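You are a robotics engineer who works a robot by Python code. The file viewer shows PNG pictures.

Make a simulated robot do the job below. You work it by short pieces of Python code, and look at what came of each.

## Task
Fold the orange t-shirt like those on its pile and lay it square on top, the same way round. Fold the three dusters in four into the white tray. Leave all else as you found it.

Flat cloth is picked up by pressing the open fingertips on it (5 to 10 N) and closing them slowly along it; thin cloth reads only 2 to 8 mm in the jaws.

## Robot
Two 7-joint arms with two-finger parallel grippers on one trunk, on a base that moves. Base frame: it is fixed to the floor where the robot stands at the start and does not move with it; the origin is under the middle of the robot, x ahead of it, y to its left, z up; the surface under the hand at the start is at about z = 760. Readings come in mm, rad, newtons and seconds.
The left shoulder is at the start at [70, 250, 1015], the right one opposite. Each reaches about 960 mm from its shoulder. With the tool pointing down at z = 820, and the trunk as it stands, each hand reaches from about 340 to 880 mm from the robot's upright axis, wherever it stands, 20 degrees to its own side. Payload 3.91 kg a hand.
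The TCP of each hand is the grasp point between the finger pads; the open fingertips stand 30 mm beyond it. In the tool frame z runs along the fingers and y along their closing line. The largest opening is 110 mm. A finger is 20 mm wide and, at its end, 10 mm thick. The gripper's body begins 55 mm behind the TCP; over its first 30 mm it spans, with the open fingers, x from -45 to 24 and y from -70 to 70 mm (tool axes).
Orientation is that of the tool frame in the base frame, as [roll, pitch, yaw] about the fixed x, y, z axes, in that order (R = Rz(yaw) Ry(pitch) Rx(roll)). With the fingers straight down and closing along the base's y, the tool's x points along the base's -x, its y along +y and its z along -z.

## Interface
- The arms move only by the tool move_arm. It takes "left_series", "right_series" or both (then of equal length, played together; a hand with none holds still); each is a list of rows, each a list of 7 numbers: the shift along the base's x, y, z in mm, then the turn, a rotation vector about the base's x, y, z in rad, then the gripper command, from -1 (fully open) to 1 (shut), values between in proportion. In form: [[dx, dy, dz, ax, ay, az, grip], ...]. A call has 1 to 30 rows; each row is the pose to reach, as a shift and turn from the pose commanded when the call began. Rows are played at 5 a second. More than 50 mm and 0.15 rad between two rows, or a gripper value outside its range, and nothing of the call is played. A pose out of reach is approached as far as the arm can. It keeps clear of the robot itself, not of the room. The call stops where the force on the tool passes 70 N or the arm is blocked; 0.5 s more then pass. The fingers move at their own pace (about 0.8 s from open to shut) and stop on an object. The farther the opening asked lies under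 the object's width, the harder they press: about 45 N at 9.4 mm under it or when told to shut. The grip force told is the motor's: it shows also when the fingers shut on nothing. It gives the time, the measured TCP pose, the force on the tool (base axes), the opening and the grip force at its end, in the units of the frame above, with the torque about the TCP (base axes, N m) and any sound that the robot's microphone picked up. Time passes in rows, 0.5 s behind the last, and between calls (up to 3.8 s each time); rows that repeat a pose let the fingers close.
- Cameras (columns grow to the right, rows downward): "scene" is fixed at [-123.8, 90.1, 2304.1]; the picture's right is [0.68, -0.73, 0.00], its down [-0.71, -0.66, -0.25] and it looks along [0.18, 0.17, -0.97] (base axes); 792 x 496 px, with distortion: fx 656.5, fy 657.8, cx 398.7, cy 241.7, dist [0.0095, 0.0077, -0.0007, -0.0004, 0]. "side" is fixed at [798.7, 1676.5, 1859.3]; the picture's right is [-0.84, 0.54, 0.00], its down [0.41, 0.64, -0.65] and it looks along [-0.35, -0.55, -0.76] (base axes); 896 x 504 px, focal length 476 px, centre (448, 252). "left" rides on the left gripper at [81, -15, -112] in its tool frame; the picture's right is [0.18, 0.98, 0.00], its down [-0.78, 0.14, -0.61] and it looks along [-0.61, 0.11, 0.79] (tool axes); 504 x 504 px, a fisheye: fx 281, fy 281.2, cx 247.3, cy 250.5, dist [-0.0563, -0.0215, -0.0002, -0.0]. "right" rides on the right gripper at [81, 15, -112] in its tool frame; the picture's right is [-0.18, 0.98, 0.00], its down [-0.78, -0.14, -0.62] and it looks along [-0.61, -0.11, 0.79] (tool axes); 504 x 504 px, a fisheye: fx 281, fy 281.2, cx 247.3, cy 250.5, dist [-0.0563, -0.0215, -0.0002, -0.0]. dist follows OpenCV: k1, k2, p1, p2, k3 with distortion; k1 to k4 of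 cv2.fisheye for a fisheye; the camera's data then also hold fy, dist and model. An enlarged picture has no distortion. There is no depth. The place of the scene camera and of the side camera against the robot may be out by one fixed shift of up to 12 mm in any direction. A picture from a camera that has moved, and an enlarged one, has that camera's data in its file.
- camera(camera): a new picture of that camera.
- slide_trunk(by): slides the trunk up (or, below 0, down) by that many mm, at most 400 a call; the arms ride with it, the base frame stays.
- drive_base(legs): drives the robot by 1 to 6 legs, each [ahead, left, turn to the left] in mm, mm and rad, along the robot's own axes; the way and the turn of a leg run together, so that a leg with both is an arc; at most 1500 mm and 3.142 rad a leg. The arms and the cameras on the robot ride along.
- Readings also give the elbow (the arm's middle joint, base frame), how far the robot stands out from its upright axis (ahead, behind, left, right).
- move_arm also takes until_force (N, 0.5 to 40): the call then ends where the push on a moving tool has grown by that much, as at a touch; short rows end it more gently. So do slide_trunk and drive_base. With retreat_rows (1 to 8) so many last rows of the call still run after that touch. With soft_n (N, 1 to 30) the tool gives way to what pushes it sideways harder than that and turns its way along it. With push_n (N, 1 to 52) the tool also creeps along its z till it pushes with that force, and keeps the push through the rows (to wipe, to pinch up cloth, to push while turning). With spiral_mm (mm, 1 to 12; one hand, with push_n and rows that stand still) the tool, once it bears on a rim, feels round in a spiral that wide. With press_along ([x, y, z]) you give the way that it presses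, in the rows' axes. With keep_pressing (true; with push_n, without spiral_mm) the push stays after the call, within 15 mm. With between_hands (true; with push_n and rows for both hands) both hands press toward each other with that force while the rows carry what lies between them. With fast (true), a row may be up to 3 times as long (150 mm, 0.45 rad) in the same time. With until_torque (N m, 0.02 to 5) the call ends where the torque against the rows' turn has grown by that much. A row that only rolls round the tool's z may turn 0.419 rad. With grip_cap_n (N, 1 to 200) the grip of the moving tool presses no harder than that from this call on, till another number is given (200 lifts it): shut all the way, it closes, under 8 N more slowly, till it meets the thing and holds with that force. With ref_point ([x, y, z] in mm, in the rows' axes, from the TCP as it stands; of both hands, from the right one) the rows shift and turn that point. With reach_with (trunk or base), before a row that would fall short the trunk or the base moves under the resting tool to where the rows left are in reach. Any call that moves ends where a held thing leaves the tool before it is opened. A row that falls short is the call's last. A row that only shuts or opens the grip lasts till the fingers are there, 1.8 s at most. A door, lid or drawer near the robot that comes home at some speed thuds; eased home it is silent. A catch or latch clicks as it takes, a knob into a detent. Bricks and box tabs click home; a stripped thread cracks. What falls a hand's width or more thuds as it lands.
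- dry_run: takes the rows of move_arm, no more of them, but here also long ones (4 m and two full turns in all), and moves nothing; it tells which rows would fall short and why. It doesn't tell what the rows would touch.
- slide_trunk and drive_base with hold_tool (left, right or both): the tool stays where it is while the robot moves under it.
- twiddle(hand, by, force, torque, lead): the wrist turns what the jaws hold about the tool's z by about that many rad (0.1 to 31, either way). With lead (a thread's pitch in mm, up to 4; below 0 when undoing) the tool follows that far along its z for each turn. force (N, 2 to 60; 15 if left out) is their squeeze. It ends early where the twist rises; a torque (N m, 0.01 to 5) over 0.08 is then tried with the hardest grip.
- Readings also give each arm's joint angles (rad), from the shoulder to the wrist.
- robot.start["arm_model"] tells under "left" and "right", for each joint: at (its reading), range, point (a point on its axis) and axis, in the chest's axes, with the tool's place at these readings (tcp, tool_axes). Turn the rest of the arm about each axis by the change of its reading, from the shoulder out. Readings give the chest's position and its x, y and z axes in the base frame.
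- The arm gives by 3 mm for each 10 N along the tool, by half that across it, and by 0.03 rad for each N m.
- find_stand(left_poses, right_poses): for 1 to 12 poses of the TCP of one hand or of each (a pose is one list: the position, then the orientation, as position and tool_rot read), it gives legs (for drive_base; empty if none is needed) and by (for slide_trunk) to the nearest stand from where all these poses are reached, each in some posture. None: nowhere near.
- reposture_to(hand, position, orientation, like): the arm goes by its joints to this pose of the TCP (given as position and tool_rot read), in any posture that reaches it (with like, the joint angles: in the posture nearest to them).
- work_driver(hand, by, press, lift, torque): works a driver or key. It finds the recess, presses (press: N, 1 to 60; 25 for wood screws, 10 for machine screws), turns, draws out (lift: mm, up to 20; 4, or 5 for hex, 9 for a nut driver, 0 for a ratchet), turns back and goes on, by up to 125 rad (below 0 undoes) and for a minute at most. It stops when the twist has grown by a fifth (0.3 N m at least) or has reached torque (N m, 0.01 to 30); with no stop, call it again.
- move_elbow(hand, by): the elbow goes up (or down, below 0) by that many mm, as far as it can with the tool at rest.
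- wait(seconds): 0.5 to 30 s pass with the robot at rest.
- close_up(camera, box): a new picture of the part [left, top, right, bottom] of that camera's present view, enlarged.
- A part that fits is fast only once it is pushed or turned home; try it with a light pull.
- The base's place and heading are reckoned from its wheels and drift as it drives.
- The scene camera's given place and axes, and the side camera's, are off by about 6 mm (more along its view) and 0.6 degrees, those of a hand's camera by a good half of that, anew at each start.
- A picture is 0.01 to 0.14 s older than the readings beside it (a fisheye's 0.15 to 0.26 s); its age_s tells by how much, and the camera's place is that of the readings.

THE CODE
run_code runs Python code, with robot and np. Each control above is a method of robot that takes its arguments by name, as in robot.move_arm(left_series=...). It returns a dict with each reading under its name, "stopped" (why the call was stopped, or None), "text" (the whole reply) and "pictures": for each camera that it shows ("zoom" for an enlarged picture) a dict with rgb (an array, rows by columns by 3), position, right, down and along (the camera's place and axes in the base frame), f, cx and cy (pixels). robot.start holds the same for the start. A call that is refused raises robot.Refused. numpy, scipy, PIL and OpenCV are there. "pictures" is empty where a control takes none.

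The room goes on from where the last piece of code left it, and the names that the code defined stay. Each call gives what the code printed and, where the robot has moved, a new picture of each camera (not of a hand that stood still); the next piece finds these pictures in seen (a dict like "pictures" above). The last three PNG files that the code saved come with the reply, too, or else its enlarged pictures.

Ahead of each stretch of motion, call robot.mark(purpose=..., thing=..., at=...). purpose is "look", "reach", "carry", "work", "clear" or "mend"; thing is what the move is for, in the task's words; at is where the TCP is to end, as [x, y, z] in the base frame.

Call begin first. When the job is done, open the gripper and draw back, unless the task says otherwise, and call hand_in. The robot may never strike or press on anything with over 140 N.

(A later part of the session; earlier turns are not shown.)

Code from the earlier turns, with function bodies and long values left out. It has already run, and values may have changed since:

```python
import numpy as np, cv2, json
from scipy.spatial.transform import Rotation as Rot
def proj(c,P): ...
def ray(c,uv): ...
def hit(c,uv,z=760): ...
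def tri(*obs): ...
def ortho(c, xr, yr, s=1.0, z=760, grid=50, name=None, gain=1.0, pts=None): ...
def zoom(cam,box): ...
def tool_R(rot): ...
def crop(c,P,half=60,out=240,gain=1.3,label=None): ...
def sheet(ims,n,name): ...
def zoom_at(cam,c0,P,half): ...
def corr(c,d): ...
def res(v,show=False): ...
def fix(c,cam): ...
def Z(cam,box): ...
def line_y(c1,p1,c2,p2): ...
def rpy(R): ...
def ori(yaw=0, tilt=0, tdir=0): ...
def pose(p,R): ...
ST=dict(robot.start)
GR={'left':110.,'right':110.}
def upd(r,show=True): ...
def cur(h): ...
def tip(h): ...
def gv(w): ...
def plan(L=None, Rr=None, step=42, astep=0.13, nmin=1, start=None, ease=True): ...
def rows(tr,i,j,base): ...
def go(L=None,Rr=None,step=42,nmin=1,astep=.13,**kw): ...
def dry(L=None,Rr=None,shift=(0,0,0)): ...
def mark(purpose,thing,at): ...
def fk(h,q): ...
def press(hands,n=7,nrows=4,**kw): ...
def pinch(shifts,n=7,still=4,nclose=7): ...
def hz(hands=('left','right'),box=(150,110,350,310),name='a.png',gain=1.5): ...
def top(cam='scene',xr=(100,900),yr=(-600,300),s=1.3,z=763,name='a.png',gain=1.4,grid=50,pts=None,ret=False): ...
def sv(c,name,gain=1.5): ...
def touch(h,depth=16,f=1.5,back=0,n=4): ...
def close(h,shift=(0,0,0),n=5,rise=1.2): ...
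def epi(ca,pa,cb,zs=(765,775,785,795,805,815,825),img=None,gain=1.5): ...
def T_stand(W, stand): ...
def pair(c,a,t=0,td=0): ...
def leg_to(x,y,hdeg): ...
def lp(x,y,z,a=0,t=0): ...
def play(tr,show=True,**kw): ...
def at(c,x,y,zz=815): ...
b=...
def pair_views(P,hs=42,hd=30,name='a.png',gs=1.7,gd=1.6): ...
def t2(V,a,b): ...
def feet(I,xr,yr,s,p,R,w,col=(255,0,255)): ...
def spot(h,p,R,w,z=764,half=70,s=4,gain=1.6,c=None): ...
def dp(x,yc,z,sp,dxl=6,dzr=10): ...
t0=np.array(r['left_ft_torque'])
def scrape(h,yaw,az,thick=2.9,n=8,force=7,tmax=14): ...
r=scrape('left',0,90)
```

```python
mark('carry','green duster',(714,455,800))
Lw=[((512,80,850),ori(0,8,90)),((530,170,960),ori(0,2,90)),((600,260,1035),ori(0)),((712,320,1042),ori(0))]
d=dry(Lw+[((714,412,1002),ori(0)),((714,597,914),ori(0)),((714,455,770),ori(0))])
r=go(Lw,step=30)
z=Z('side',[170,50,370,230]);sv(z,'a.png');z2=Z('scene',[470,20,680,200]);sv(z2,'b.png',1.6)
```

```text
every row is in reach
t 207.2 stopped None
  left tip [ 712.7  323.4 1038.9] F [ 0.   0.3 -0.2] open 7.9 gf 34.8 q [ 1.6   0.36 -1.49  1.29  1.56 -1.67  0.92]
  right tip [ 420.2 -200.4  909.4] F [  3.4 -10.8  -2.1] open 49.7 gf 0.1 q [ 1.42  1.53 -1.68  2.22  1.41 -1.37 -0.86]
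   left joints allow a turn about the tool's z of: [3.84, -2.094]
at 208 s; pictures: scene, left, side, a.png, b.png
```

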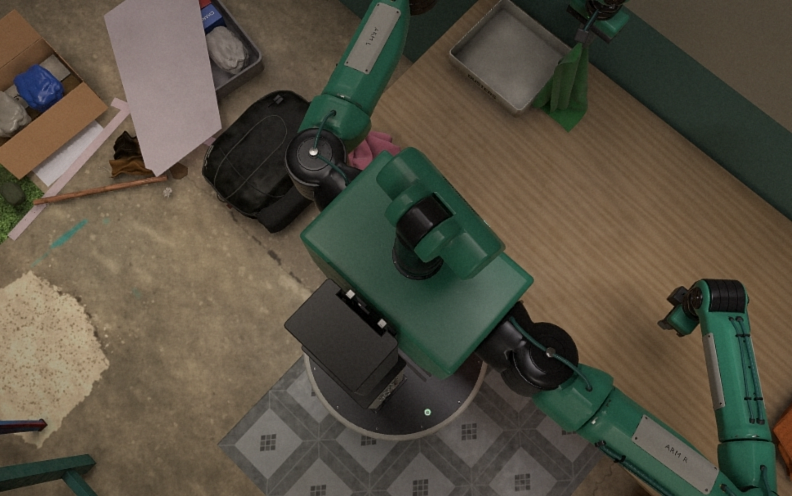

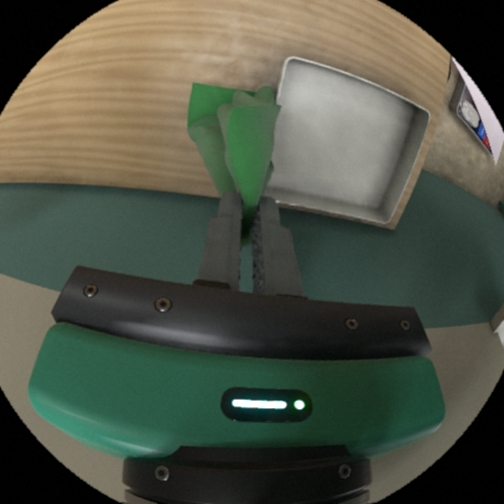

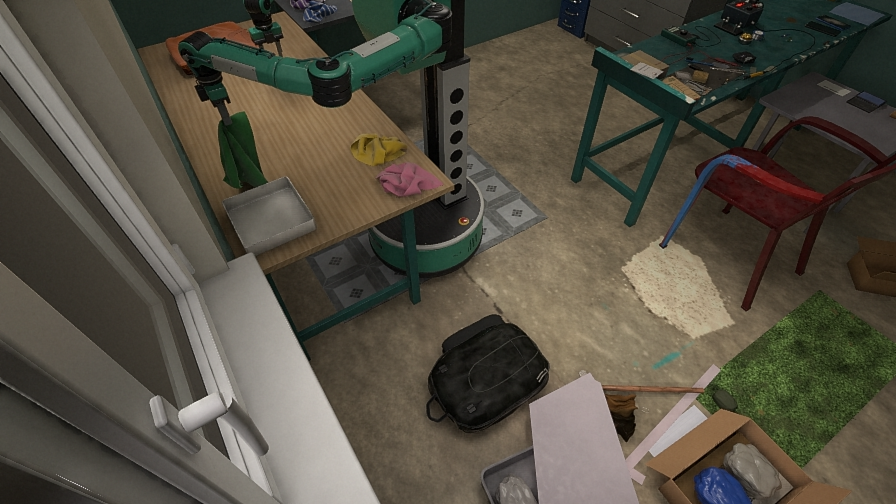

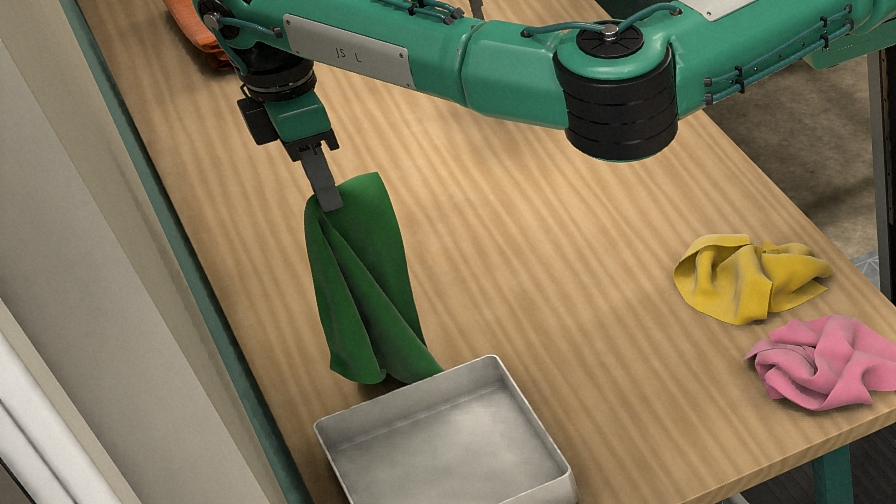

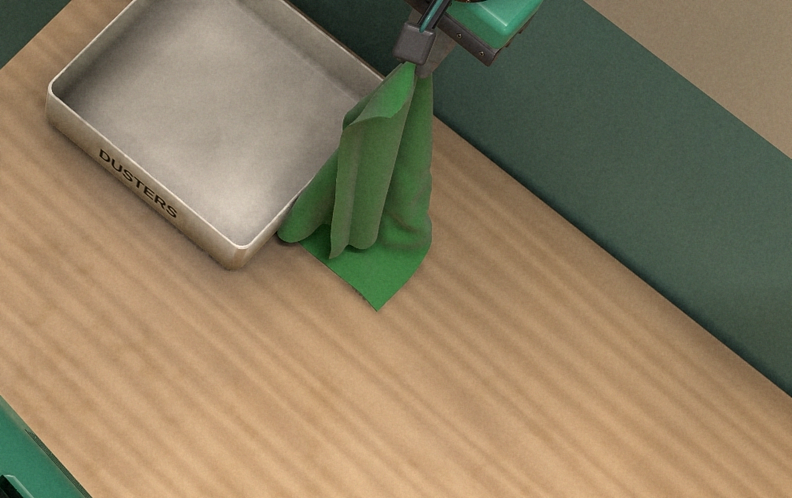

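```python
z=Z('side',[200,100,290,200]);sv(z,'a.png',2.2);z2=Z('scene',[520,30,620,140]);sv(z2,'b.png',2.2);zl=zoom('left',[160,70,320,240]);sv(zl,'c.png',1.4)
```

```text
at 212 s; pictures: a.png, b.png, c.png
```

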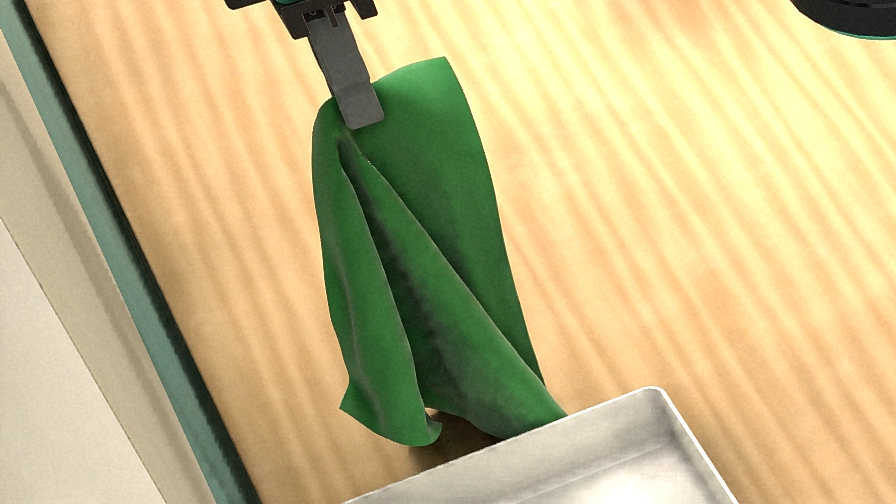

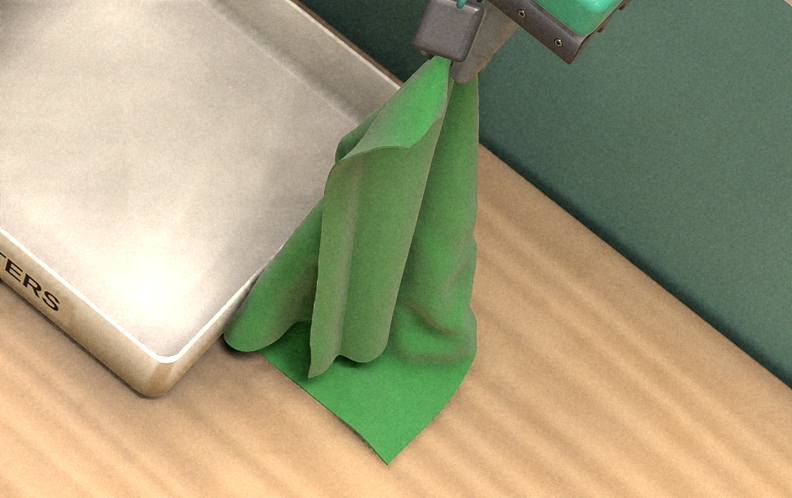

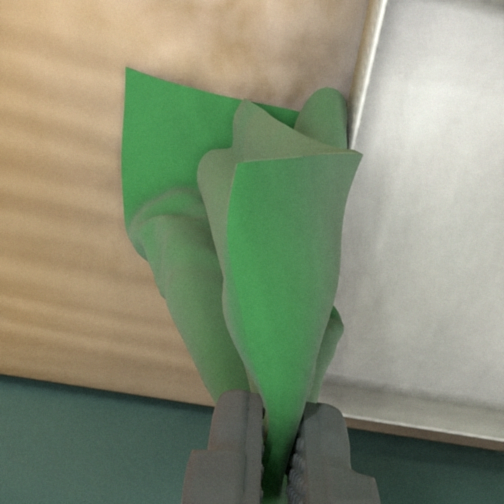

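```python
mark('mend','green duster',(545,30,795))
Lw=[((650,330,1075),ori(0)),((565,325,1065),ori(0)),((545,260,1005),ori(0)),((545,170,925),ori(0)),((545,90,840),ori(0)),((545,45,780),ori(0))]
r=go(Lw,step=30)
c=top(xr=(380,760),yr=(-40,400),s=2.2,name='a.png',gain=1.7);z=Z('side',[230,100,350,190]);sv(z,'b.png')
```

```text
t 217.1 stopped None
  left tip [545.7  45.1 780. ] F [-0.1  0.2 -0.4] open 7.6 gf 35.3 q [ 1.24 -0.16 -1.72  1.18  1.29 -1.37  1.39]
  right tip [ 420.3 -200.5  909.3] F [  3.6 -11.   -2.1] open 49.7 gf 0.1 q [ 1.42  1.53 -1.68  2.22  1.41 -1.37 -0.85]
   left joints allow a turn about the tool's z of: [4.363, -1.92]
at 217 s; pictures: scene, left, side, a.png, b.png
```

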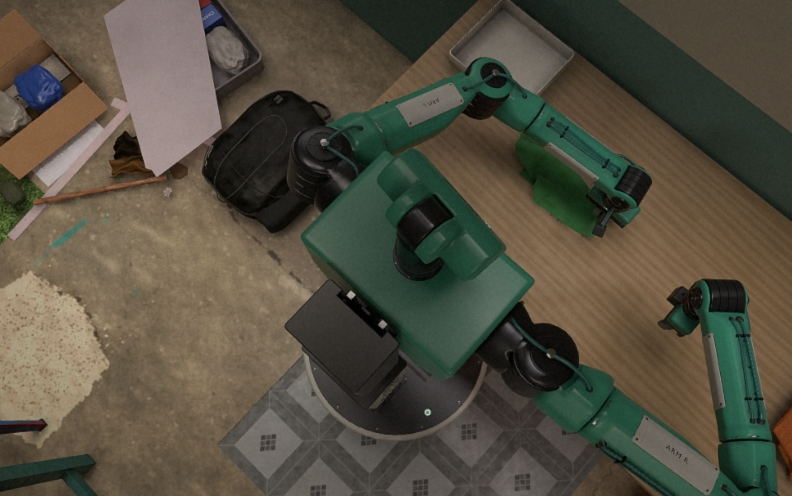

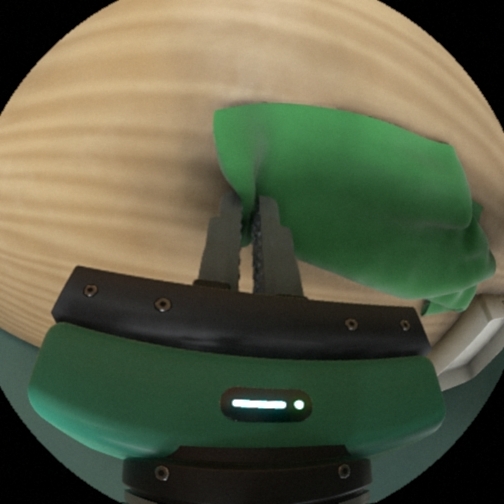

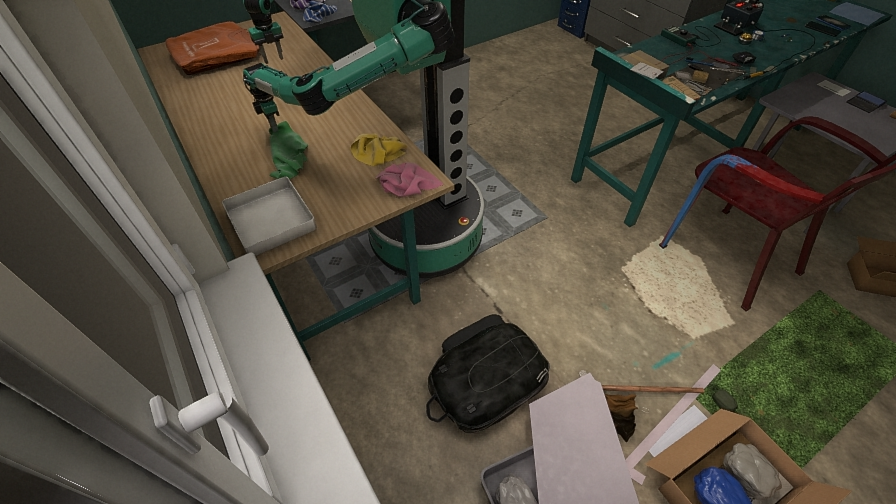

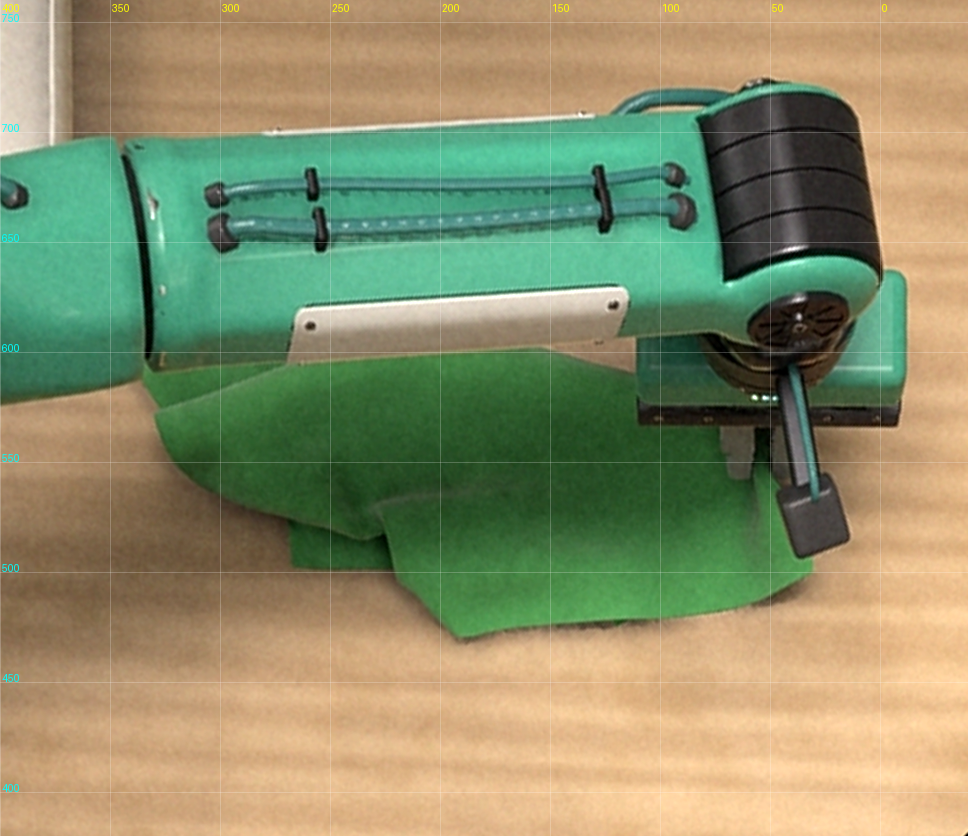

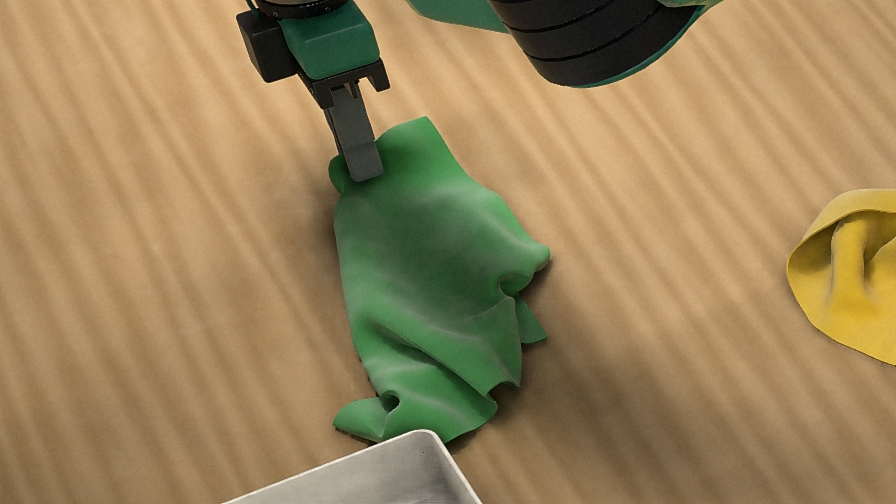

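```python
print(tip('left'),tip('right'),GR)
```

```text
[545.66031357  45.09768237 780.00071194] [ 420.34806767 -200.51015378  909.30017305] {'left': 0.0, 'right': 50.0}
at 217 s; pictures: none, as the robot has not moved
```

```python
top('scene',(130,860),(-100,660),1.3,name='a.png')
V=pair_views(np.array([540,190,770]),hs=110,hd=85,name='b.png')
c=robot.camera(camera='left')['pictures']['left']; sv(c,'c.png',1.5)
```

```text
at 217 s; pictures: a.png, b.png, c.png
```

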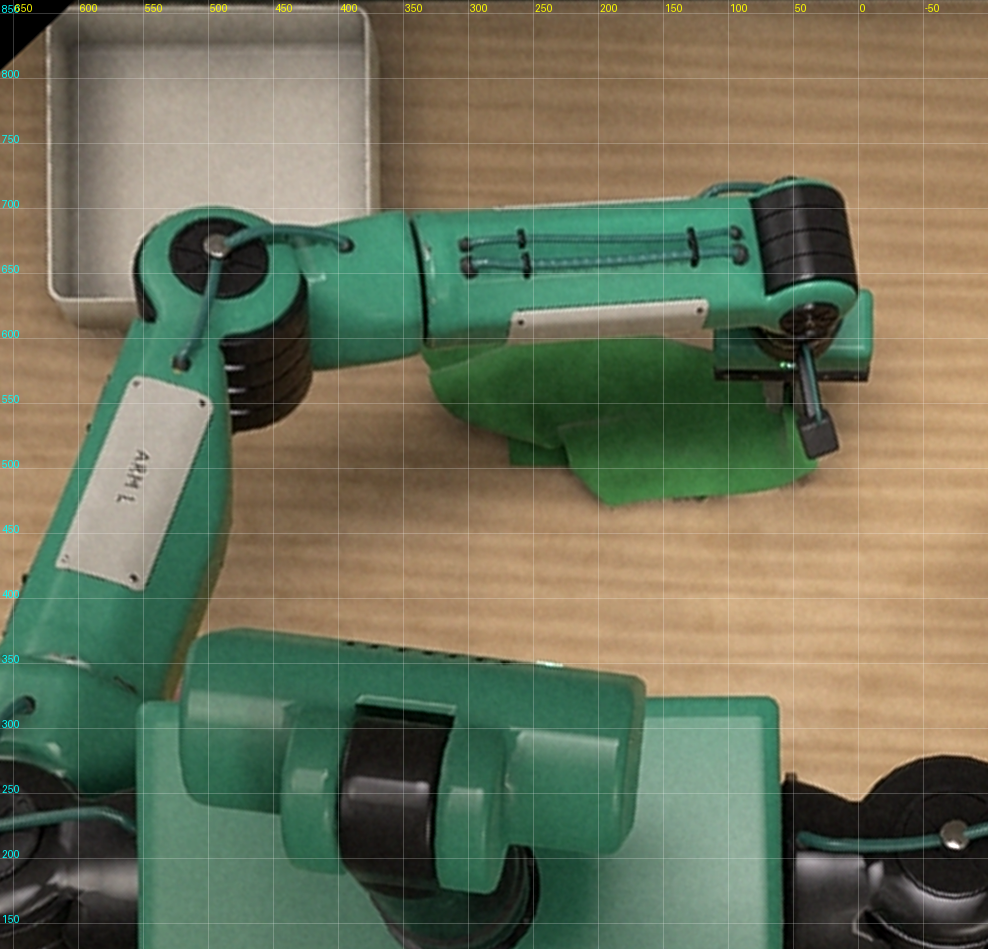

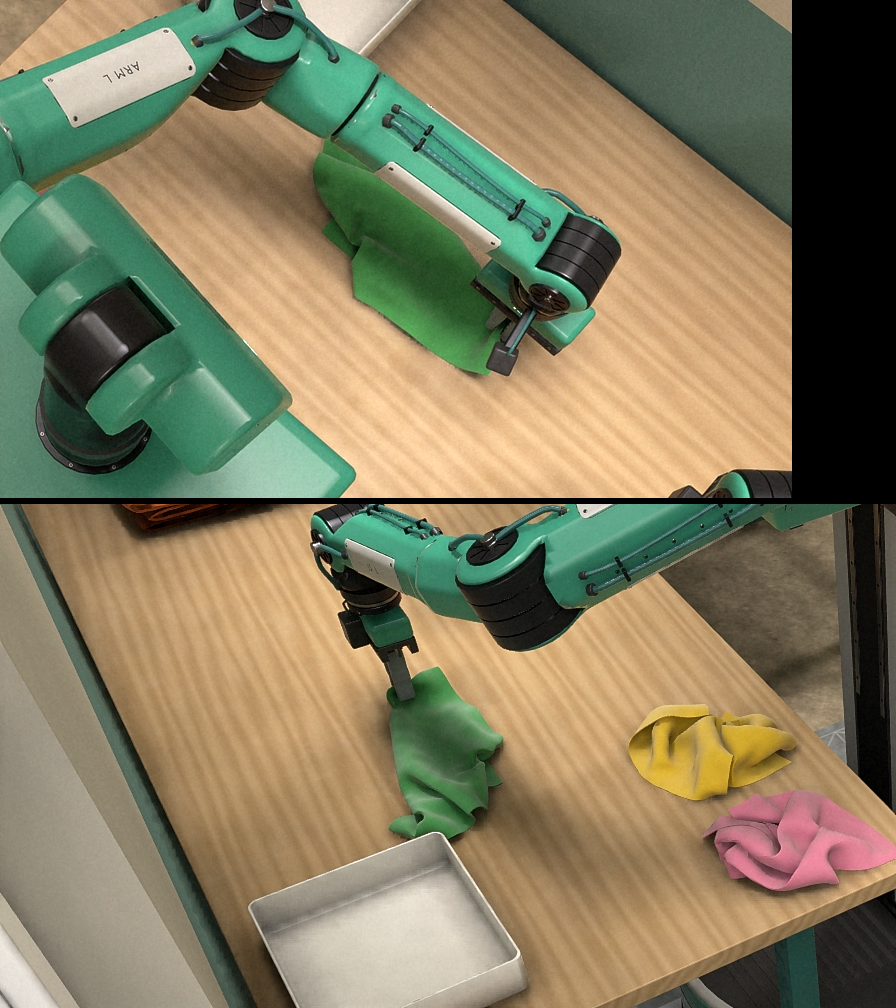

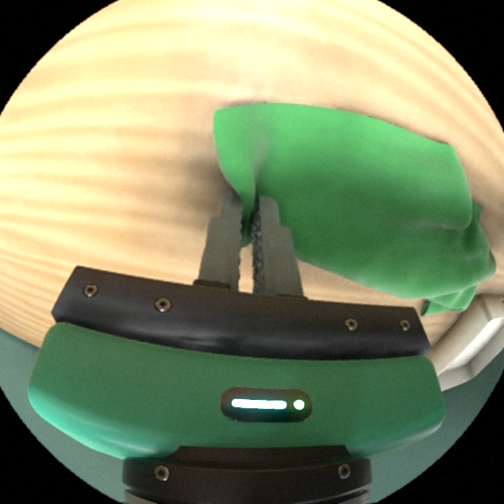

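```python
V=pair_views(np.array([540,190,770]),hs=62,hd=38,name='b.png',gs=2.2,gd=1.9)
c=zoom('left',[190,70,504,340]); sv(c,'c.png',1.0)
```

```text
at 217 s; pictures: b.png, c.png
```

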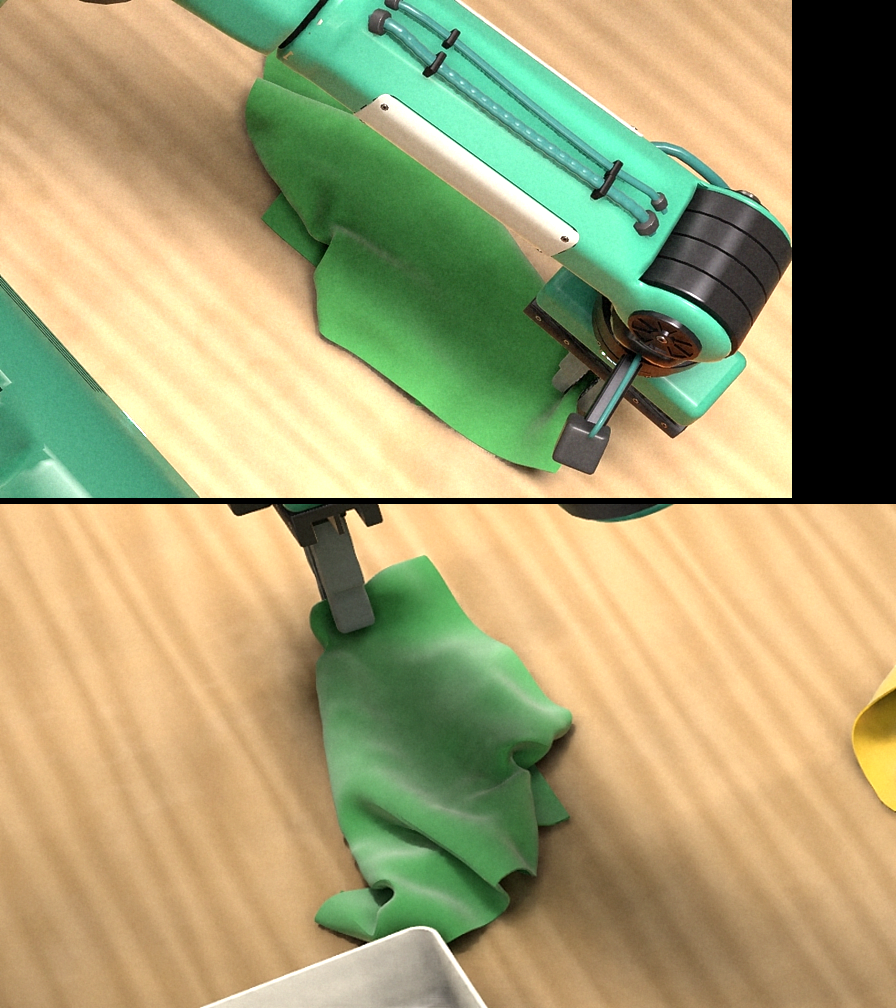

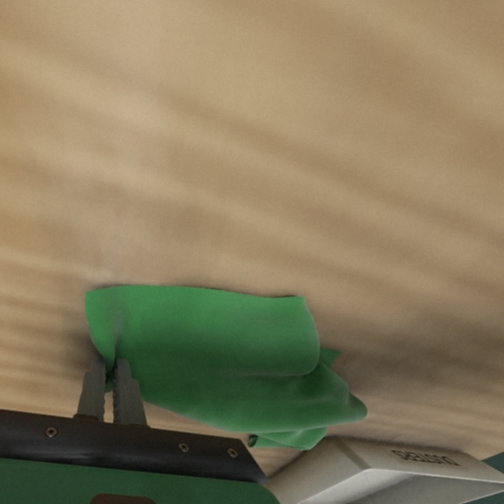

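```python
print('G2',t2(V,(555,472),(425,557)),'G1',t2(V,(262,215),(568,820)),'kink',t2(V,(320,335),(570,715)))
top('side',(100,880),(330,720),1.4,z=761,name='a.png',gain=1.3)
print(ST.keys())
```

```text
G2 (array([490.5,  31.1, 788.2]), 0.1) G1 (array([504.6, 267. , 763.1]), 0.4) kink (array([469.1, 189.2, 768. ]), 1.7)
dict_keys(['stopped', 'text', 'time', 'left_position', 'left_tool_rot', 'left_contact_force', 'left_ft_torque', 'left_opening', 'left_grasp_force', 'left_joint angles', 'left_elbow', 'right_position', 'right_tool_rot', 'right_contact_force', 'right_ft_torque', 'right_opening', 'right_grasp_force', 'right_joint angles', 'right_elbow', 'trunk travel left (down, up)', 'robot x, y, heading', 'stands out', 'chest position', 'chest axes', 'pictures', 'arm_model', "left joints allow a turn about the tool's z of", "right joints allow a turn about the tool's z of", 'left_mean force', 'right_mean force', 'stopped in row 6 (left hand)', 'stopped in row 8 (right hand)', 'right hand out of reach, approached as far as the arm can'])
at 217 s; pictures: a.png
```

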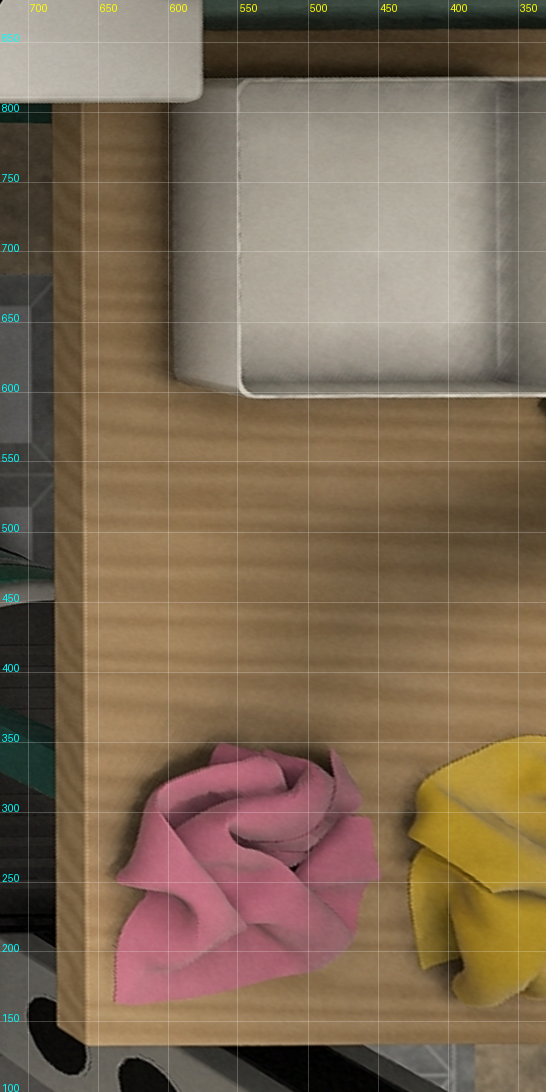

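```python
WL=[((400,670,1085),ori(-90)),((590,670,862),ori(-90)),((440,670,770),ori(-90)),((450,720,830),ori(-45,35,-90)),((460,720,790),ori(0,70,-90)),((460,666,765),ori(0,70,-90)),((460,600,900),ori(0,35,-90)),((470,500,1030),ori(0)),((714,420,1100),ori(0)),((714,597,914),ori(0,30,-90)),((714,430,780),ori(0,35,90))]
WR=[((400,420,1085),ori(90)),((590,420,862),ori(90)),((440,420,770),ori(90))]+[((400,150,900),ori(90))]*8
for st in [(21,228.5,0,0),(0,300,0,0),(-70,400,0,0),(-40,350,15,0),(-40,350,15,-100)]:
    print('==',st); 
    try: dry(T_stand(WL,st),None); dry(None,T_stand(WR[:3],st))
    except Exception as e: print(e)
```

```text
== (21, 228.5, 0, 0)
every row is in reach
right hand would fall short: row 1, 2, 3 (row 1: the arm would meet the other arm; short by 123.0 mm and 0.0 rad; another posture of the arm reaches the last pose; with reach_with the robot looks for a place from which the rows are in reach)
== (0, 300, 0, 0)
every row is in reach
right hand would fall short: row 1, 2, 3 (row 1: the arm would meet the other arm; short by 93.0 mm and 0.0 rad; the last pose is in reach with the trunk moved by 50.0 mm; with reach_with the robot looks for a place from which the rows are in reach)
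== (-70, 400, 0, 0)
left hand would fall short: row 11 (row 11: joint 4 at its end (1 is at the shoulder); short by 73.0 mm and 0.332 rad; no clear posture reaches the last pose from here; it does with the base 100.0 mm ahead and 0.0 to the left and the trunk moved by -150.0; with reach_with the robot looks for a place from which the rows are in reach)
right hand would fall short: row 1, 2, 3 (row 1: the arm would meet the other arm; short by 216.0 mm and 0.0 rad; the last pose is in reach with the trunk moved by 50.0 mm; with reach_with the robot looks for a place from which the rows are in reach)
== (-40, 350, 15, 0)
left hand would fall short: row 9, 11 (row 9: joint 2 at its end (1 is at the shoulder); short by 11.0 mm and 0.0 rad; no clear posture reaches the last pose from here; it does with the base 71.0 mm ahead and -71.0 to the left and the trunk moved by -300.0; with reach_with the robot looks for a place from which the rows are in reach)
right hand would fall short: row 2, 3 (row 2: the arm would meet the other arm; short by 276.0 mm and 0.0 rad; the last pose is in reach with the trunk moved by 50.0 mm; with reach_with the robot looks for a place from which the rows are in reach)
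== (-40, 350, 15, -100)
left hand would fall short: row 9, 10, 11 (row 9: joint 2 at its end (1 is at the shoulder); short by 31.0 mm and 0.0 rad; no clear posture reaches the last pose from here; it does with the base 71.0 mm ahead and -71.0 to the left and the trunk moved by -150.0; with reach_with the robot looks for a place from which the rows are in reach)
right hand would fall short: row 2, 3 (row 2: the arm would meet the other arm; short by 143.0 mm and 0.0 rad; the last pose is in reach with the trunk moved by 150.0 mm; with reach_with the robot looks for a place from which the rows are in reach)
at 217 s; pictures: scene, side
```

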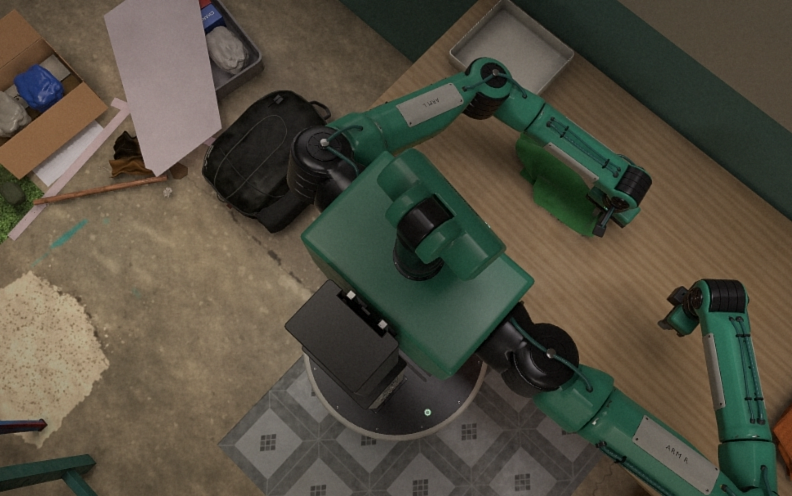

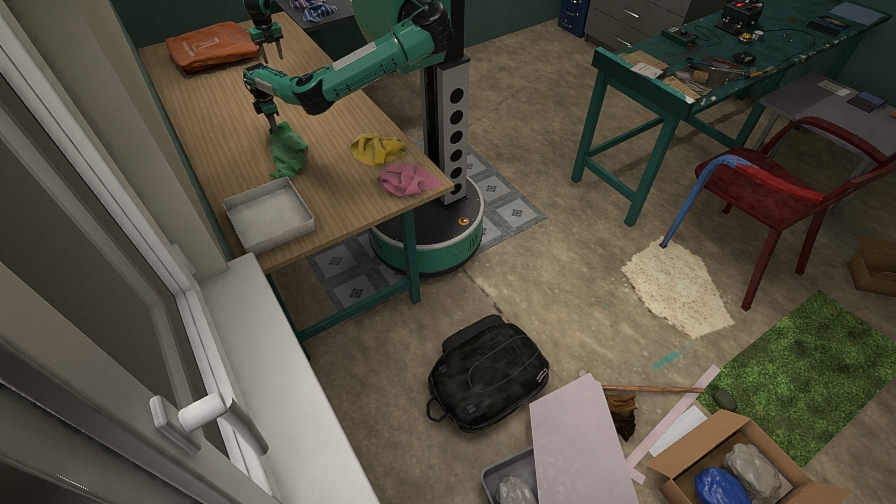

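```python
WL=[((450,330,950),ori(-90)),((380,670,1085),ori(-90)),((590,670,862),ori(-90)),((440,670,770),ori(-90))]
WR=[((450,50,950),ori(90)),((380,420,1085),ori(90)),((590,420,862),ori(90)),((440,420,770),ori(90))]
for st in [(21,228.5,0,0),(0,300,0,0),(0,300,15,0)]:
    print('==',st); dry(T_stand(WL,st),T_stand(WR,st))
print(ST['left_joint angles'],ST['right_joint angles'],ST['left_elbow'],ST['right_elbow'],ST['stands out'])
am=robot.start['arm_model']['left']; print([ (j['range']) for j in am['joints']] if 'joints' in am else am)
```

```text
== (21, 228.5, 0, 0)
every row is in reach
== (0, 300, 0, 0)
every row is in reach
== (0, 300, 15, 0)
every row is in reach
[1.237, -0.159, -1.723, 1.183, 1.292, -1.367, 1.389] [1.422, 1.531, -1.676, 2.22, 1.408, -1.37, -0.853] [458.0, 397.9, 1083.9] [128.7, -420.0, 1208.1] [570.0, 290.0, 320.0, 720.0]
{'at': [1.45037, 1.40342, -0.92031, 2.15915, 1.87361, -2.01952, 0.81838], 'range': [[-1.15192, 2.96706], [-0.40143, 2.56563], [-2.56563, 2.56563], [0.03491, 2.51327], [-2.86234, 2.86234], [-2.00713, 2.00713], [-3.00197, 3.00197]], 'point': [[66.4, 172.6, 0.9], [66.4, 248.2, 1.0], [86.3, 366.5, -1.1], [149.6, 639.9, 4.1], [234.6, 576.9, 60.9], [389.4, 411.3, 170.0], [389.4, 411.3, 115.0]], 'axis': [[0.0, -1.0, -0.0018], [0.1167, -0.0018, 0.9932], [-0.1655, -0.986, 0.0177], [0.5002, -0.0994, -0.8602], [-0.6152, 0.6583, -0.4338], [-0.7308, -0.6826, 0.0006], [0.0004, 0.0005, 1.0]], 'slides': [False, False, False, False, False, False, False], 'tcp': [389.3, 411.2, -20.0], 'tool_axes': [[-1.0, 0.0011, 0.0004], [0.0011, 1.0, -0.0005], [-0.0004, -0.0005, -1.0]]}
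at 217 s; pictures: scene, side
```

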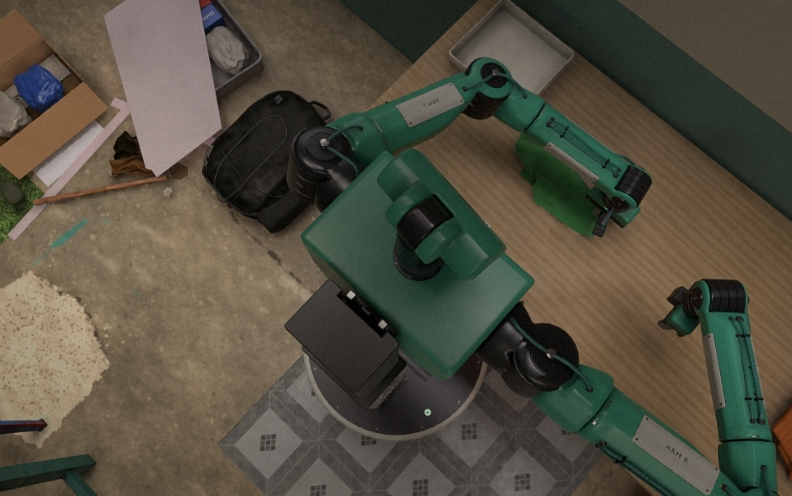

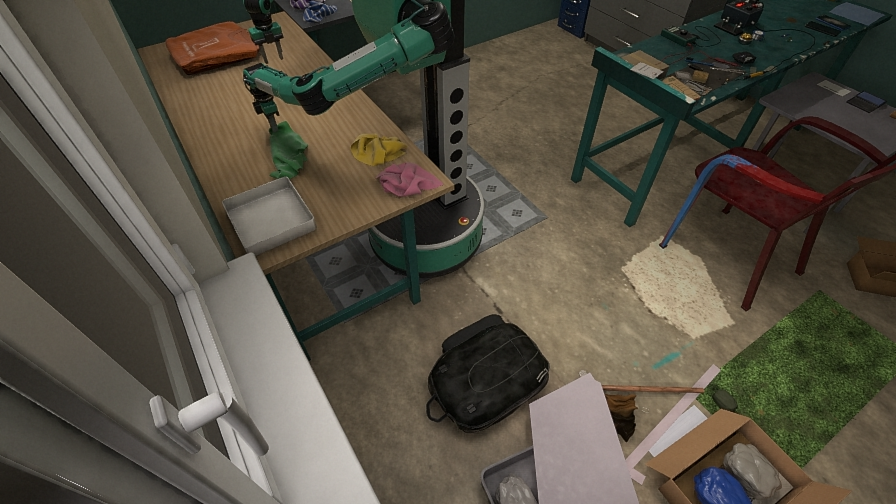

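```python
mark('mend','green duster',[546,24,765])
go([((546,45,765),ori(0),0)],nmin=3)
go([((546,24,764.5),ori(0),42)],nmin=5)
mark('reach','green duster',[470,-40,880])
go([((546,22,820),ori(0),42),((510,150,900),ori(-40),42),((470,340,930),ori(-90),40)],
   [((420,-200,909),ori(90),50),((435,-150,900),ori(90),45),((470,-40,880),ori(90),40)])
V=pair_views(np.array([540,170,770]),hs=62,hd=38,name='b.png',gs=2.0,gd=1.9)
```

```text
t 218.2 stopped None
  left tip [545.9  44.9 765.1] F [-0.1  0.2 -0.5] open 7.6 gf 34.6 q [ 1.21 -0.16 -1.73  1.16  1.28 -1.34  1.38]
  right tip [ 420.2 -200.6  909.3] F [  3.4 -11.   -2.4] open 49.7 gf 0.0 q [ 1.42  1.53 -1.68  2.22  1.41 -1.37 -0.85]
   left joints allow a turn about the tool's z of: [4.363, -1.92]
t 219.7 stopped None
  left tip [545.7  24.5 764.4] F [-0.2  0.  -0.3] open 41.8 gf 0.1 q [ 1.2  -0.22 -1.72  1.09  1.27 -1.35  1.36]
  right tip [ 420.3 -200.4  909.4] F [  3.5 -10.9  -2.2] open 49.7 gf 0.0 q [ 1.42  1.53 -1.68  2.22  1.41 -1.37 -0.85]
   left joints allow a turn about the tool's z of: [4.363, -1.745]
t 223.6 stopped None
  left tip [470.  339.9 930.8] F [ 0.2  0.5 -0.2] open 40.7 gf 0.1 q [ 1.5   0.65 -1.68  2.13  1.45 -1.47 -0.08]
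  right tip [469.6 -40.4 880.3] F [  3.5 -10.8  -2.2] open 40.7 gf 0.0 q [ 1.41  1.06 -1.73  2.18  1.33 -1.38 -0.42]
   left joints allow a turn about the tool's z of: [2.793, -3.142] | right joints allow a turn about the tool's z of: [3.491, -2.618]
at 224 s; pictures: scene, right, left, side, b.png
```

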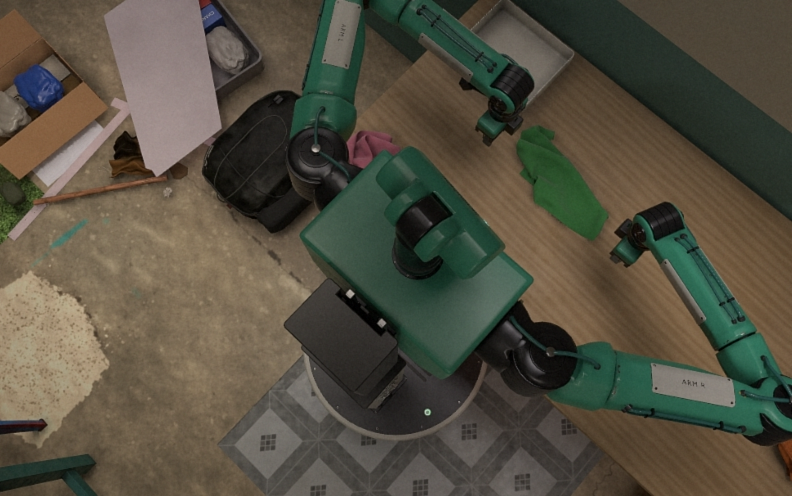

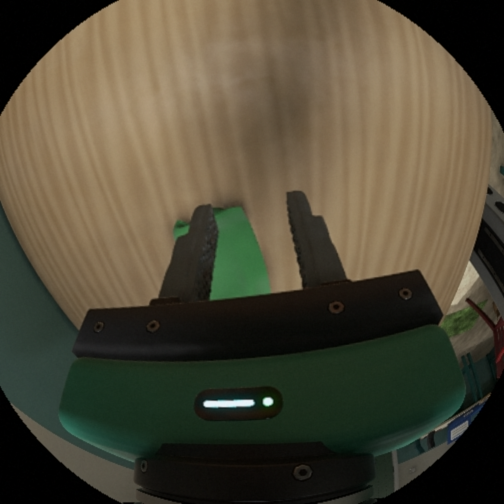

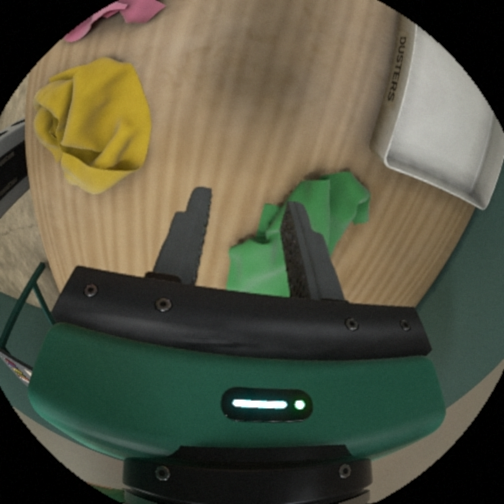

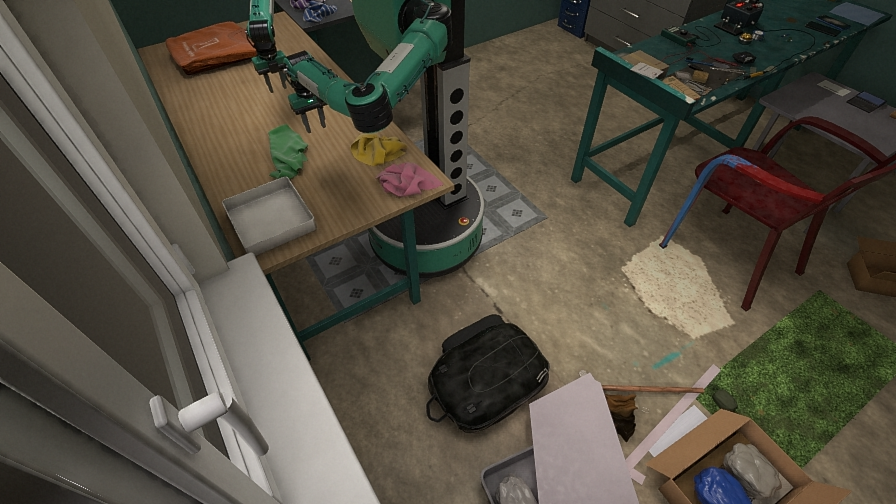

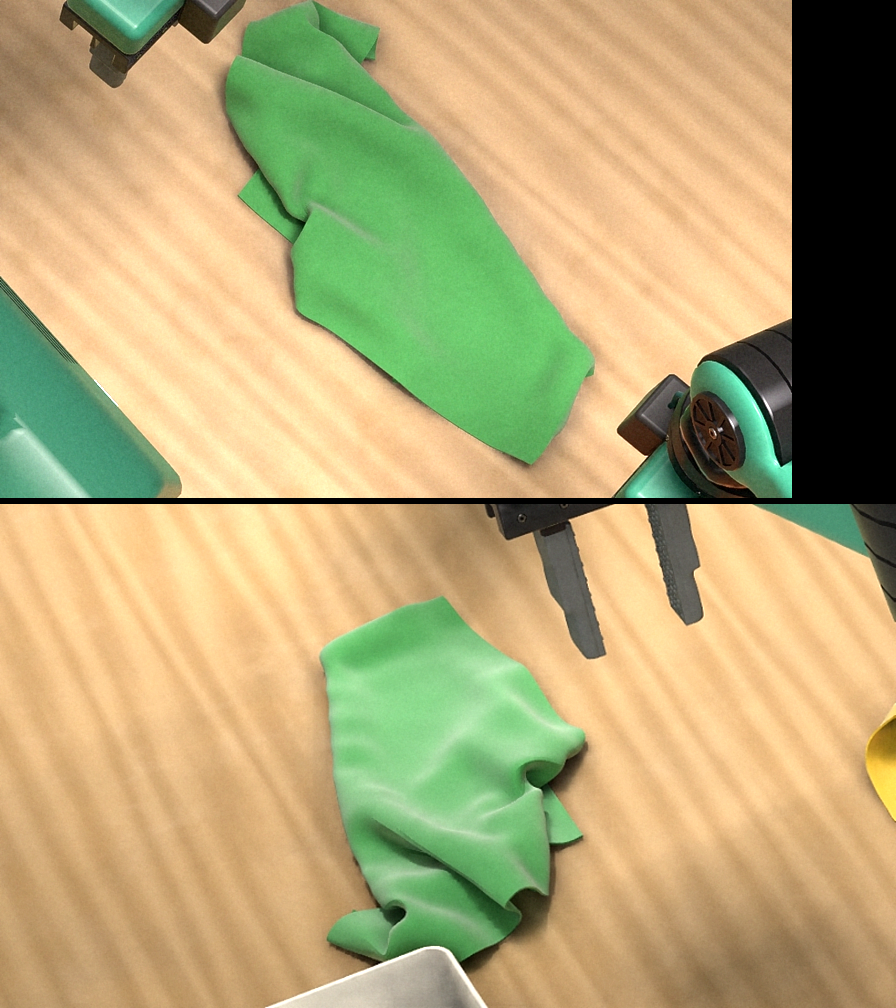

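```python
print('G2',t2(V,(530,464),(442,597)),'G1',t2(V,(238,195),(582,836)),'kink',t2(V,(297,310),(582,733)),'H',t2(V,(594,362),(321,657)))
a=spot('right',(520,42),ori(90),38,half=80,s=3)
b=spot('left',(520,245),ori(-90),38,half=80,s=3)
sheet([a,b],2,'a.png')
V1=pair_views(np.array([520,240,770]),hs=26,hd=17,name='b.png',gs=2.0,gd=1.9)
```

```text
G2 (array([490. ,  24.4, 770.4]), 0.7) G1 (array([502.8, 265.3, 763.7]), 0.9) kink (array([469.4, 189.2, 769.5]), 1.8) H (array([568. ,  36.6, 766.9]), 0.5)
Traceback (most recent call last):
  File "code98", line 3, in <module>
    a=spot('right',(520,42),ori(90),38,half=80,s=3)
  File "code73", line 13, in spot
    return feet(ortho(c,xr,yr,s,z,25,None,gain),xr,yr,s,p,R,w)
  File "code73", line 5, in feet
    Q=[np.array(p)+R@[a,sg*(w/2+b),0] for a,b in[(-10,0),(10,0),(10,10),(-10,10),(-10,0)]]
       ~~~~~~~~~~~^~~~~~~~~~~~~~~~~~~
ValueError: operands could not be broadcast together with shapes (2,) (3,)
at 224 s; pictures: 381_zoom.png
```

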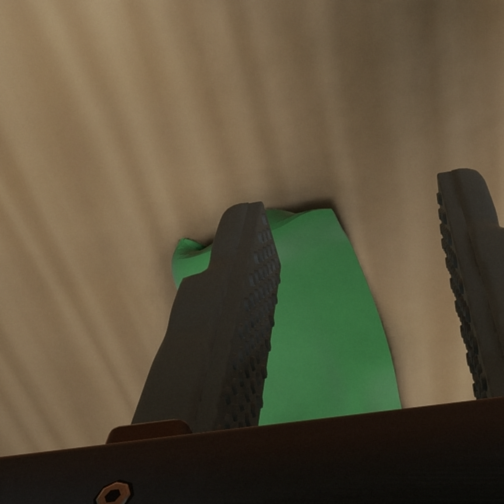

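```python
a=spot('right',(512,42,764),ori(97),38,half=80,s=3,z=768)
b=spot('left',(520,245,764),ori(-90),38,half=80,s=3)
sheet([a,b],2,'a.png')
V1=pair_views(np.array([520,240,770]),hs=26,hd=17,name='b.png',gs=2.0,gd=1.9)
top('scene',(440,660),(-10,370),2.6,z=766,name='c.png',gain=1.8,grid=25)
```

```text
at 224 s; pictures: a.png, b.png, c.png
```

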